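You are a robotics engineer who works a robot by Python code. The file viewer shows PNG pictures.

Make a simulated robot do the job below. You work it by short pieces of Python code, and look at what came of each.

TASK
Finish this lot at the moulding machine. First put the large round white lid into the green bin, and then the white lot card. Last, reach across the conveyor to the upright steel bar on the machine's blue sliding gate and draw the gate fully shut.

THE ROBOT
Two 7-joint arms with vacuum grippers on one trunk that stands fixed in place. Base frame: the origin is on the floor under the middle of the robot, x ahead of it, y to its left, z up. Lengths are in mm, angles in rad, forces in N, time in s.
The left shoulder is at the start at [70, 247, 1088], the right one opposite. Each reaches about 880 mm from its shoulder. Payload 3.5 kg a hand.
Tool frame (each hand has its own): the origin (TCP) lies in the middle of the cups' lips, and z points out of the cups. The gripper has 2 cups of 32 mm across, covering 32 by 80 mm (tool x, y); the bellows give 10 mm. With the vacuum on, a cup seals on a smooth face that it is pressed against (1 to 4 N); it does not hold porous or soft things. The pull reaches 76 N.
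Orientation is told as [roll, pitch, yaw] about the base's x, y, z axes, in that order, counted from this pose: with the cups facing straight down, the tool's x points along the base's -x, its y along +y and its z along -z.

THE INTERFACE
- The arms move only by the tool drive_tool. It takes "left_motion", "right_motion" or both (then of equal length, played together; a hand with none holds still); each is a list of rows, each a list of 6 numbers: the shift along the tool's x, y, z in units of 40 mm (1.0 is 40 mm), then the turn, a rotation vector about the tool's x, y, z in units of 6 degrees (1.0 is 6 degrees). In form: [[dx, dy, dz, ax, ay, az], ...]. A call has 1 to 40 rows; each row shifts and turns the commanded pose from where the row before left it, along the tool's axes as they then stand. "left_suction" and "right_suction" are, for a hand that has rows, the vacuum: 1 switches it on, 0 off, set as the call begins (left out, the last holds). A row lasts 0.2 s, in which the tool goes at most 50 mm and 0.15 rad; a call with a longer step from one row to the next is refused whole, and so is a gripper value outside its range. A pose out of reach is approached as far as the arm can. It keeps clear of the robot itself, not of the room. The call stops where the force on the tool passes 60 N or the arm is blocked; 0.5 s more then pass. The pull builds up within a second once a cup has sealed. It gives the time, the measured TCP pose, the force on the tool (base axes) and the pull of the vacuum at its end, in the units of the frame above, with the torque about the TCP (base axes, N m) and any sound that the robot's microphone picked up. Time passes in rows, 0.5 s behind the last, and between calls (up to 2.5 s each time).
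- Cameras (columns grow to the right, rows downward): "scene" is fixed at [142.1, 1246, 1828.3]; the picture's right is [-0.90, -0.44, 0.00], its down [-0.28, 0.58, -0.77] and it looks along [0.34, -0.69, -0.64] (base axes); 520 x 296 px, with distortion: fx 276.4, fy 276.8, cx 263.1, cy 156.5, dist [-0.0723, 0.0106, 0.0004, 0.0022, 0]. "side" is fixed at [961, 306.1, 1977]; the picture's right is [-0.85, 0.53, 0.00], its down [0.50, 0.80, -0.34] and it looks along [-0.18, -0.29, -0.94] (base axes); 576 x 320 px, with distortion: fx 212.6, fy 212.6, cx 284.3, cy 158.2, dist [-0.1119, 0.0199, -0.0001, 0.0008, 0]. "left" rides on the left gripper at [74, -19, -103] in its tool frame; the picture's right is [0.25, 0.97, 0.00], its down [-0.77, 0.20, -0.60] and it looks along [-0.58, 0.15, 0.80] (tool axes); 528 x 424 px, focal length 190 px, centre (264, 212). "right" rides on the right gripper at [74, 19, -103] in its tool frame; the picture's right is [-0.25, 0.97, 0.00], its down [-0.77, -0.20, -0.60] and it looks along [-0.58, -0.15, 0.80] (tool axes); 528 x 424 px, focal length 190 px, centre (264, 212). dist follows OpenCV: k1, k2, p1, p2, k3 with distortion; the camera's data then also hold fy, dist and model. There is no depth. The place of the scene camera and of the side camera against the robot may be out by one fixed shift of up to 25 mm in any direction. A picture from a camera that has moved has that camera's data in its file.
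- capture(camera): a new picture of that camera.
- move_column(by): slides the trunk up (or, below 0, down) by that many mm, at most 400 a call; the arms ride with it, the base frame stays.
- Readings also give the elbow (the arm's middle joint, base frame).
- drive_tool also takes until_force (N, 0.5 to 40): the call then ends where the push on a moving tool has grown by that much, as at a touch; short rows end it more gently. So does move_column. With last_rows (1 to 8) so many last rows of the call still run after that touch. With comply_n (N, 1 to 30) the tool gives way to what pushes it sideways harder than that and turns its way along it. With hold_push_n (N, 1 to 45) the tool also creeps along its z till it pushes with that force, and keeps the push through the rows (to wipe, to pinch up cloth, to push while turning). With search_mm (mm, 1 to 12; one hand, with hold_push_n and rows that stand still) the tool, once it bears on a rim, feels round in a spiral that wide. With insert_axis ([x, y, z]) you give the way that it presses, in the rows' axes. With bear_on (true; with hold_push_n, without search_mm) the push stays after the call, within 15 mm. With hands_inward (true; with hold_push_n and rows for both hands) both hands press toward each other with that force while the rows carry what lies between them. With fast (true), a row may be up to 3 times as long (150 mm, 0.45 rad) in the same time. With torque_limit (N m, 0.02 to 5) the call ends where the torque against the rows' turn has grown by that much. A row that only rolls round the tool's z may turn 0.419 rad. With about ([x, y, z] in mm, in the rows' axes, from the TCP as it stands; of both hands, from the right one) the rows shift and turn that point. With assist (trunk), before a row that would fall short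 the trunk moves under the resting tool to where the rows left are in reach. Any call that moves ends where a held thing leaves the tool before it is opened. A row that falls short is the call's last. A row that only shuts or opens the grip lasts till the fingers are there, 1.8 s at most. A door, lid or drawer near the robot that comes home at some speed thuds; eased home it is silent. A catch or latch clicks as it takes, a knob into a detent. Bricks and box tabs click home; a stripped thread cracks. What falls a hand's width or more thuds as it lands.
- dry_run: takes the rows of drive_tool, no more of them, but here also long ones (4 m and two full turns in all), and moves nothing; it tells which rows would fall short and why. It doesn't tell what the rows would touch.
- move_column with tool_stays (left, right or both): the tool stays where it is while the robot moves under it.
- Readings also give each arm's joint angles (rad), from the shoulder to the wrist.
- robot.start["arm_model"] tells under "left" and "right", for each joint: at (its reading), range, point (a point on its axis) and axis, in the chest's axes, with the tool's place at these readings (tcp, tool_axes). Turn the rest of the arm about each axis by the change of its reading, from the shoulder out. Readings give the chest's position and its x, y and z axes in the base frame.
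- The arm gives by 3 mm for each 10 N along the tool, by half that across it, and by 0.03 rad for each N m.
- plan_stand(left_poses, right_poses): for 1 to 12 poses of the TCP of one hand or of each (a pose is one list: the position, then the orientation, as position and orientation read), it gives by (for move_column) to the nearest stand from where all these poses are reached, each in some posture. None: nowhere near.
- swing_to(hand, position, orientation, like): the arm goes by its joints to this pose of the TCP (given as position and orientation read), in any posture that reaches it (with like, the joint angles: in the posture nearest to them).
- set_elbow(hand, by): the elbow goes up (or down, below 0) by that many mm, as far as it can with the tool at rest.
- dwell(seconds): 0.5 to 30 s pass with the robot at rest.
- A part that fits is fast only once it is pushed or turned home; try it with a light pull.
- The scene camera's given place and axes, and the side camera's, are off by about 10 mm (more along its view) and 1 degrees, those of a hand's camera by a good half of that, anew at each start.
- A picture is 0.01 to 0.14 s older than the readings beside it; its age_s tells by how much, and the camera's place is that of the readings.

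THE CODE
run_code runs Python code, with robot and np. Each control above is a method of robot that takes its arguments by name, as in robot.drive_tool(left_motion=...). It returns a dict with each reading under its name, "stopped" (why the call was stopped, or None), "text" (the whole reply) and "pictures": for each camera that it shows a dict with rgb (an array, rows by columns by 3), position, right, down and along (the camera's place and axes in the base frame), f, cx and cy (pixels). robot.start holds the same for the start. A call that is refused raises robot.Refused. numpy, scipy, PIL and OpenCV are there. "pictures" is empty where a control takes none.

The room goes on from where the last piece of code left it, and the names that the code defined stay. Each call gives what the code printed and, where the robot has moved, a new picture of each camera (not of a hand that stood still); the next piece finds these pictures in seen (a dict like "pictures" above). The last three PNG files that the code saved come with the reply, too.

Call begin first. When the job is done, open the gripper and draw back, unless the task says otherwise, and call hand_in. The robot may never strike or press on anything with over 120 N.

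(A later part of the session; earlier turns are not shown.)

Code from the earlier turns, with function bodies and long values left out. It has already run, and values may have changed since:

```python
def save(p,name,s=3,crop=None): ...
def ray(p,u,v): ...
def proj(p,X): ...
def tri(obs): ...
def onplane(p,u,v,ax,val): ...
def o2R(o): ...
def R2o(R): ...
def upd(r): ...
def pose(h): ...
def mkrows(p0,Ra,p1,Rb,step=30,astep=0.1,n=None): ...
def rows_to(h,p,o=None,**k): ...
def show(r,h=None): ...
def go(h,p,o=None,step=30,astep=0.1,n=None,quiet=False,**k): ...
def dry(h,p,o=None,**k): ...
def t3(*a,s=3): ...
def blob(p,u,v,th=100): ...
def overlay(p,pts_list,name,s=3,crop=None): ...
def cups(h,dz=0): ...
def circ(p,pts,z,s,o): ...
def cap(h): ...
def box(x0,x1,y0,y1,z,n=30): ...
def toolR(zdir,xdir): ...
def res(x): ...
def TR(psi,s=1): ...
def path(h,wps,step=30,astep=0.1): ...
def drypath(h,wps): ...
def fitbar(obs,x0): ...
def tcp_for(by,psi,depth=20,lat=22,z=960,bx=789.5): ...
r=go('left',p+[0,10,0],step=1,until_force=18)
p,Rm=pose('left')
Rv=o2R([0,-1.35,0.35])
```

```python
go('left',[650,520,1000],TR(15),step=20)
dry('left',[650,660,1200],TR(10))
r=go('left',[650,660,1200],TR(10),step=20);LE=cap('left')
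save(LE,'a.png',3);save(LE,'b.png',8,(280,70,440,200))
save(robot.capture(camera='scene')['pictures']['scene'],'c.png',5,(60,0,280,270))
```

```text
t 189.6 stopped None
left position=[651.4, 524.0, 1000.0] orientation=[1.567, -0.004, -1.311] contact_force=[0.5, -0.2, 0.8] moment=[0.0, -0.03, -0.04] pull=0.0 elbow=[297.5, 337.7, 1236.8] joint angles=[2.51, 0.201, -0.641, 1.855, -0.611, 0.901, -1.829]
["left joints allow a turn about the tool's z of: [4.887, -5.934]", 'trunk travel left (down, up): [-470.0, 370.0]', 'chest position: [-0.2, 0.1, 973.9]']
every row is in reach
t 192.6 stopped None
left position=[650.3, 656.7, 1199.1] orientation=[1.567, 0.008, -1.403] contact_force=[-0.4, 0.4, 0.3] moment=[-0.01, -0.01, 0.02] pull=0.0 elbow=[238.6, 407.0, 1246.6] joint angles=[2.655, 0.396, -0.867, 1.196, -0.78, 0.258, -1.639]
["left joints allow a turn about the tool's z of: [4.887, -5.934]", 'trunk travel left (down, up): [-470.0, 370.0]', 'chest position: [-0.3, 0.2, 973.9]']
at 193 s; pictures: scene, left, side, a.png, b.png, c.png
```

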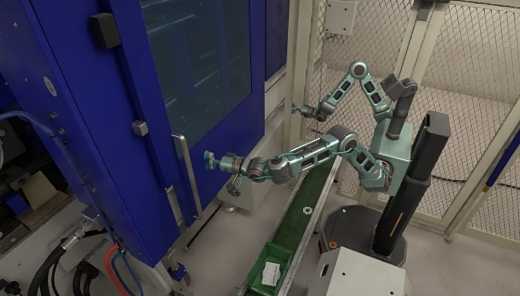

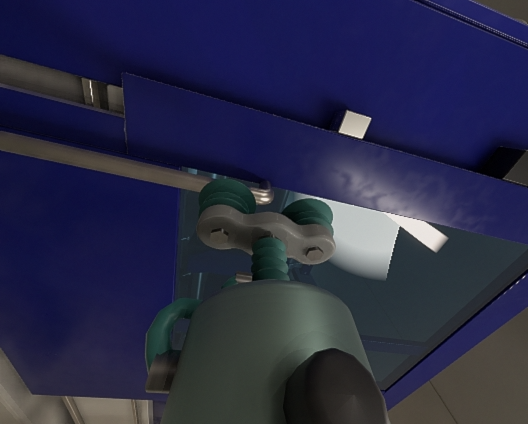

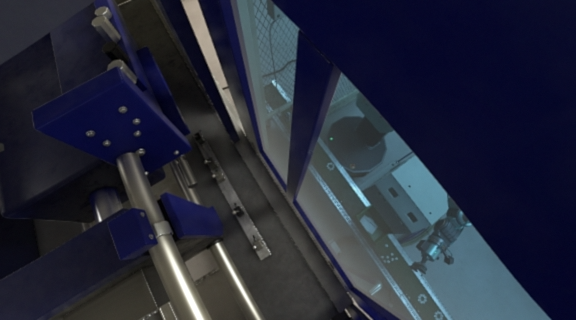

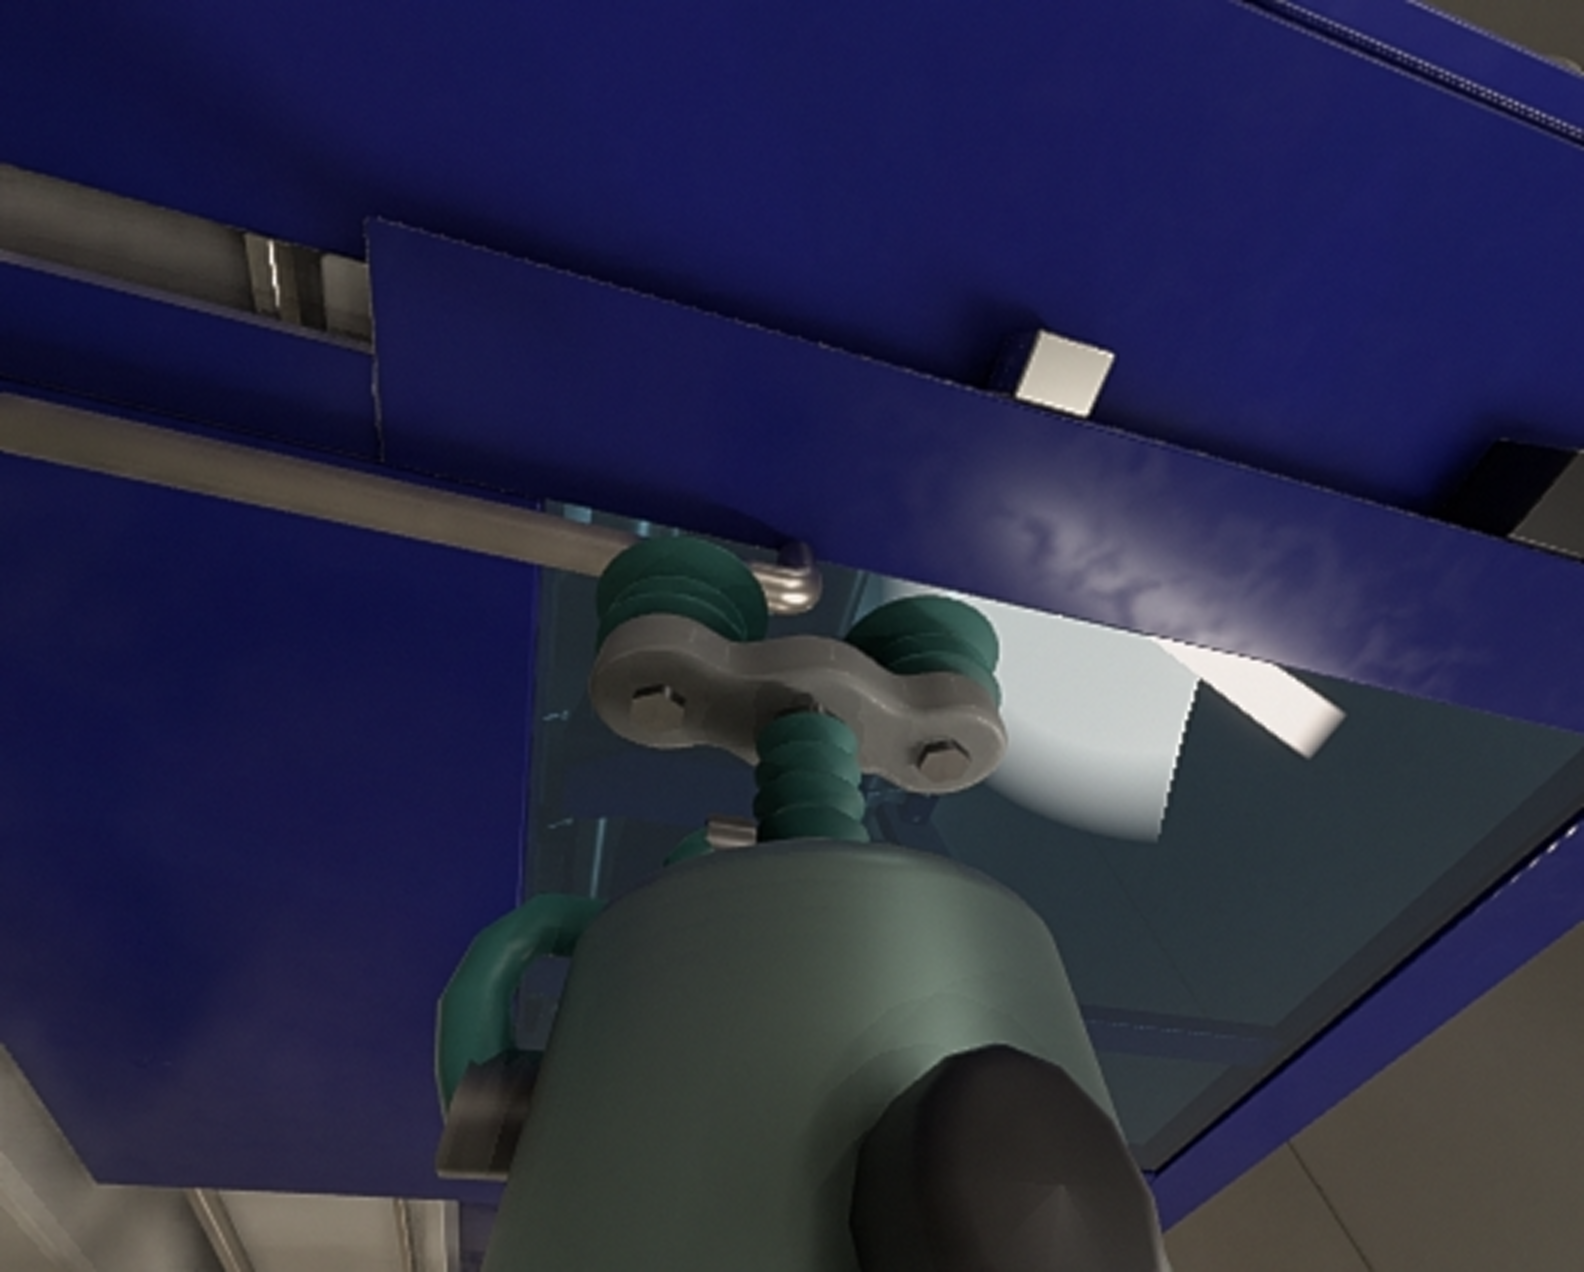

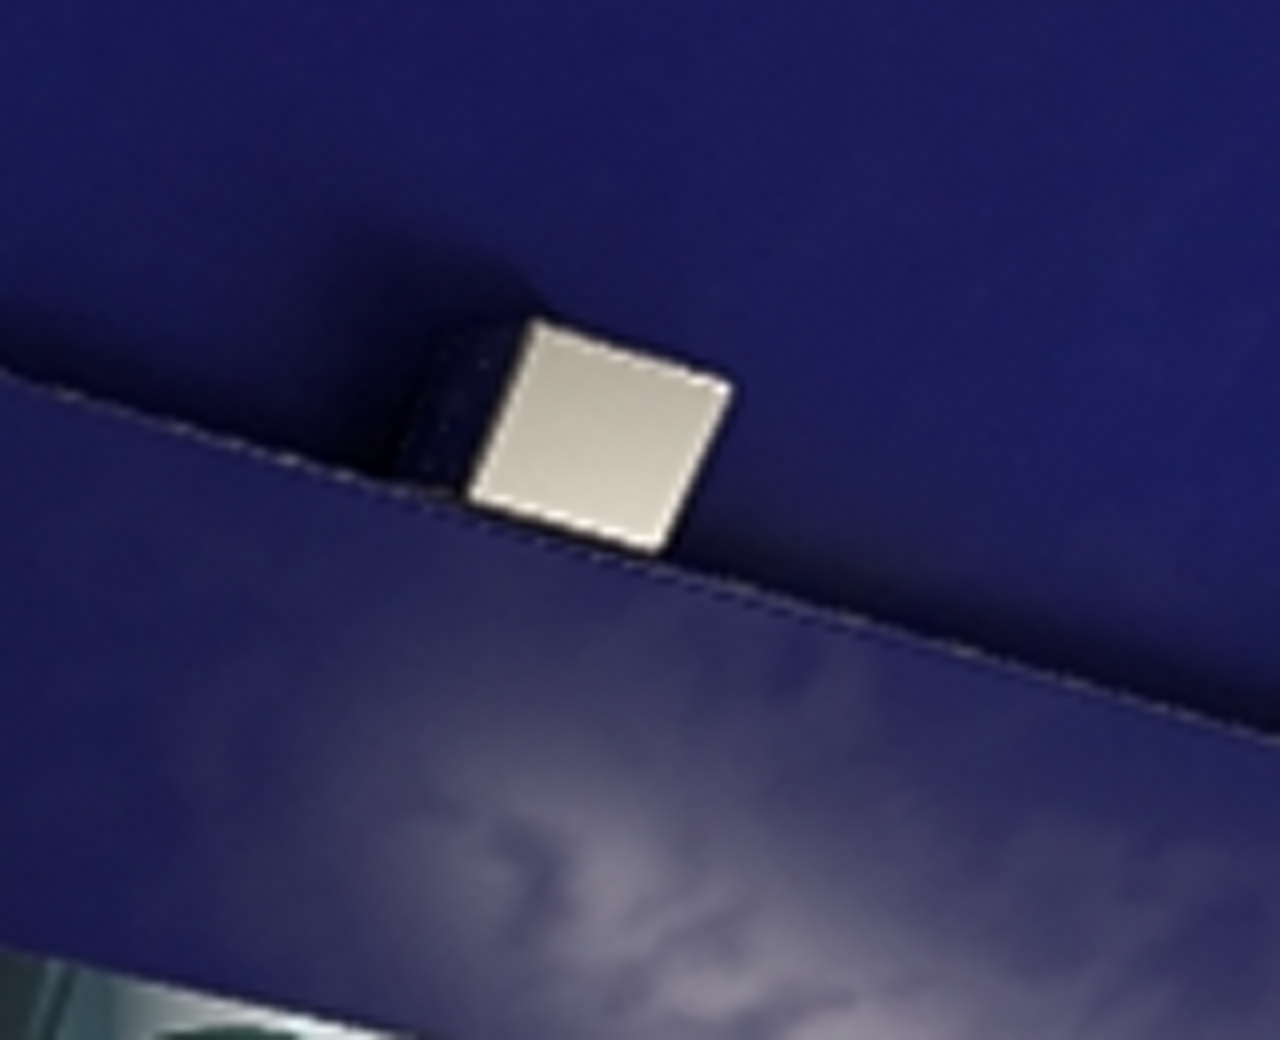

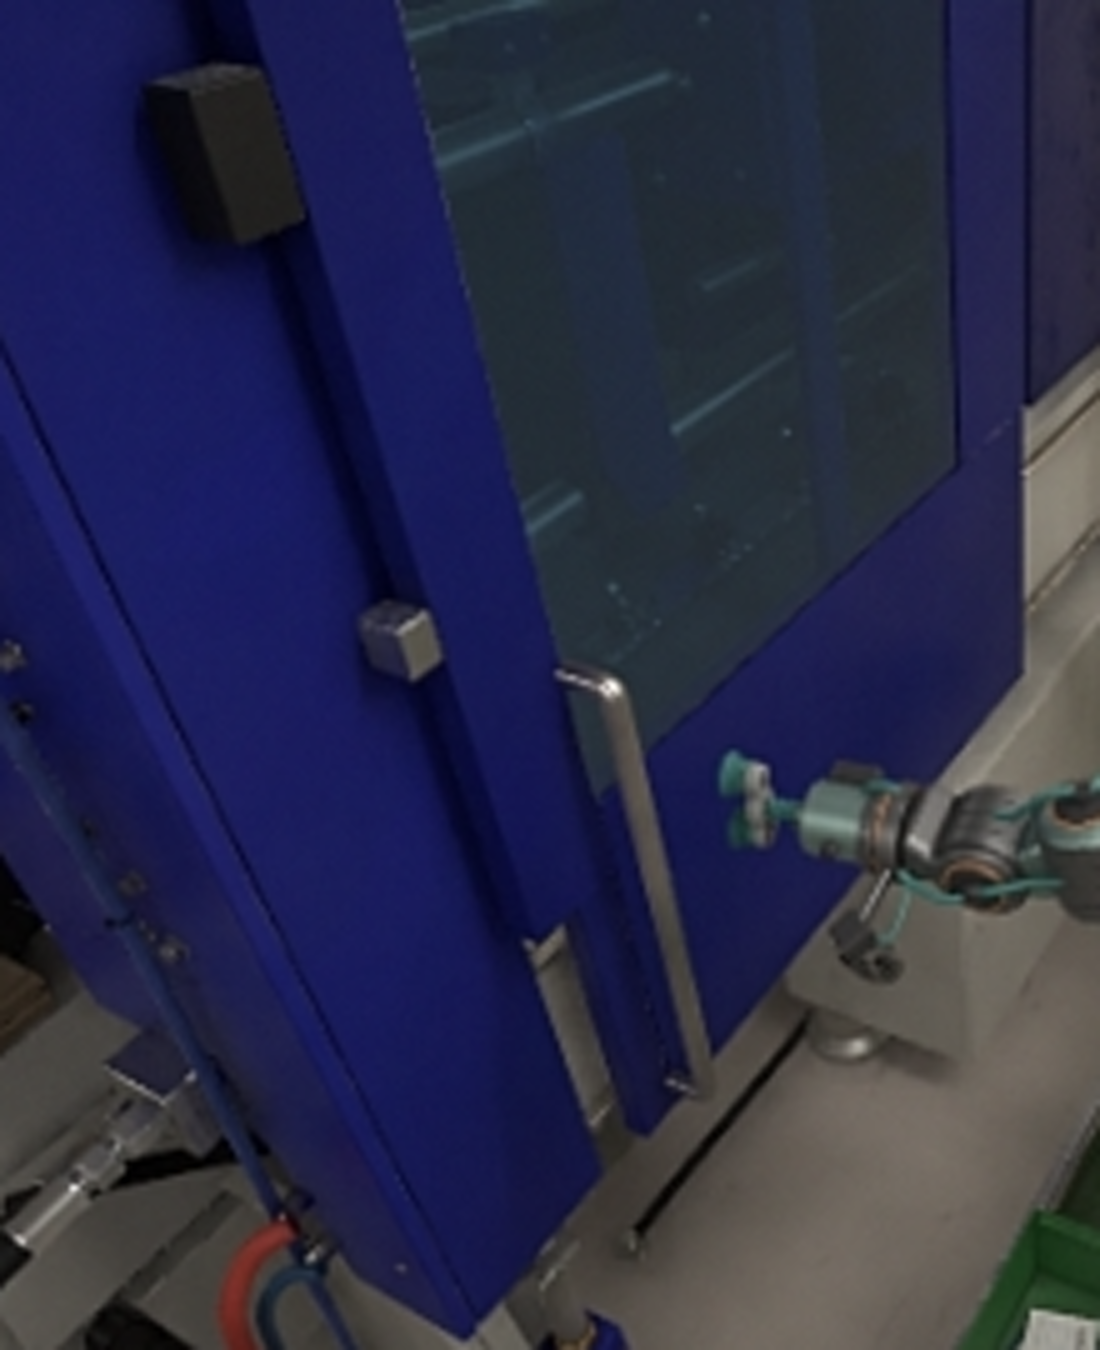

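```python
dry('left',[450,500,950],[0,0,0])
r=go('left',[450,500,950],[0,0,0],step=25,astep=0.08)
r=upd(robot.dwell(seconds=2));show(r)
save(cap('left'),'a.png',3,(0,0,528,260))
```

```text
every row is in reach
t 198.3 stopped None
left position=[451.9, 498.7, 950.8] orientation=[-0.004, -0.009, 0.004] contact_force=[-0.4, -0.7, 0.3] moment=[0.0, 0.0, 0.03] pull=0.1 elbow=[221.9, 311.2, 1292.7] joint angles=[2.763, 0.126, -0.693, 1.763, -0.283, -0.986, -0.449]
["left joints allow a turn about the tool's z of: [2.967, -4.014]", 'trunk travel left (down, up): [-470.0, 370.0]', 'chest position: [-0.9, -0.0, 974.1]']
t 200.3 stopped None
left position=[452.4, 499.9, 950.2] orientation=[-0.004, -0.009, 0.003] contact_force=[0.5, 0.0, -0.3] moment=[0.01, -0.01, 0.0] pull=0.1 elbow=[221.9, 311.2, 1292.7] joint angles=[2.763, 0.126, -0.693, 1.763, -0.283, -0.988, -0.449]
right position=[638.7, -202.4, 961.7] orientation=[1.566, 0.002, -1.574] contact_force=[0.2, 1.0, 0.0] moment=[0.01, -0.05, -0.04] pull=0.1 elbow=[305.1, -277.8, 1243.9] joint angles=[2.51, 0.124, 0.36, 2.152, 0.583, 1.159, 1.803]
['trunk travel left (down, up): [-470.0, 370.0]', 'chest position: [-1.0, -0.1, 974.1]']
at 200 s; pictures: scene, left, side, a.png
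```

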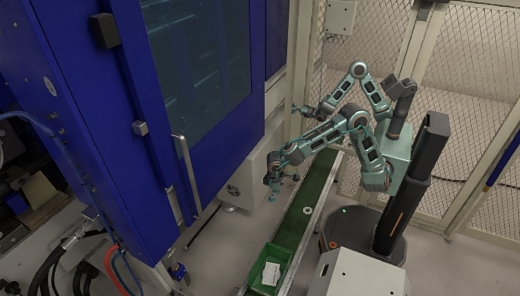

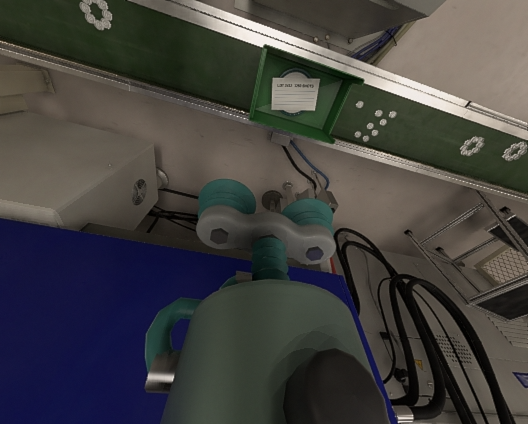

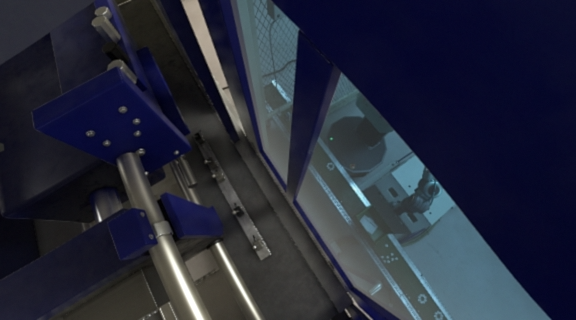

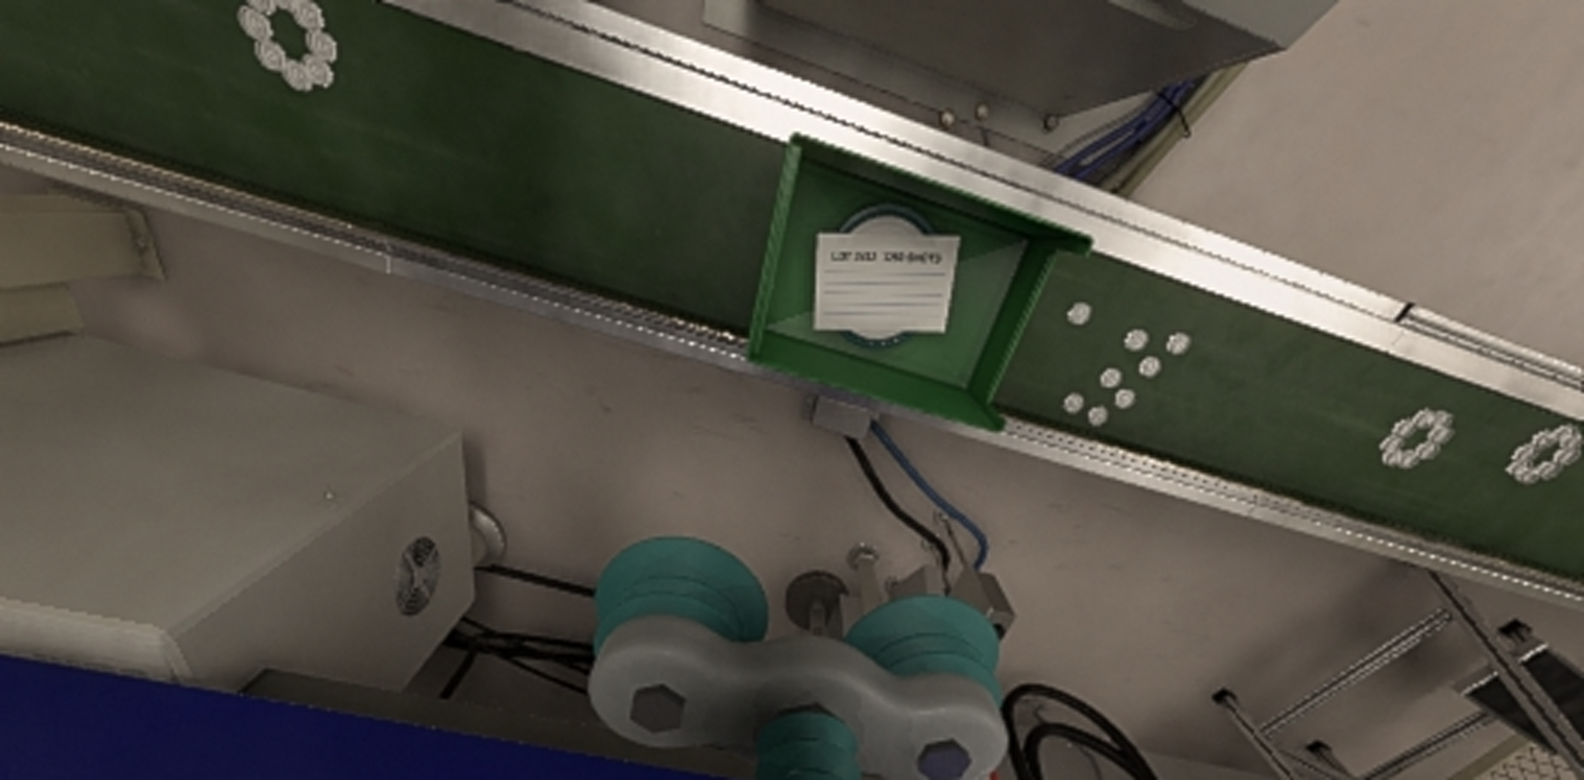

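Request:
hand_in()

```text
Handed in.
```

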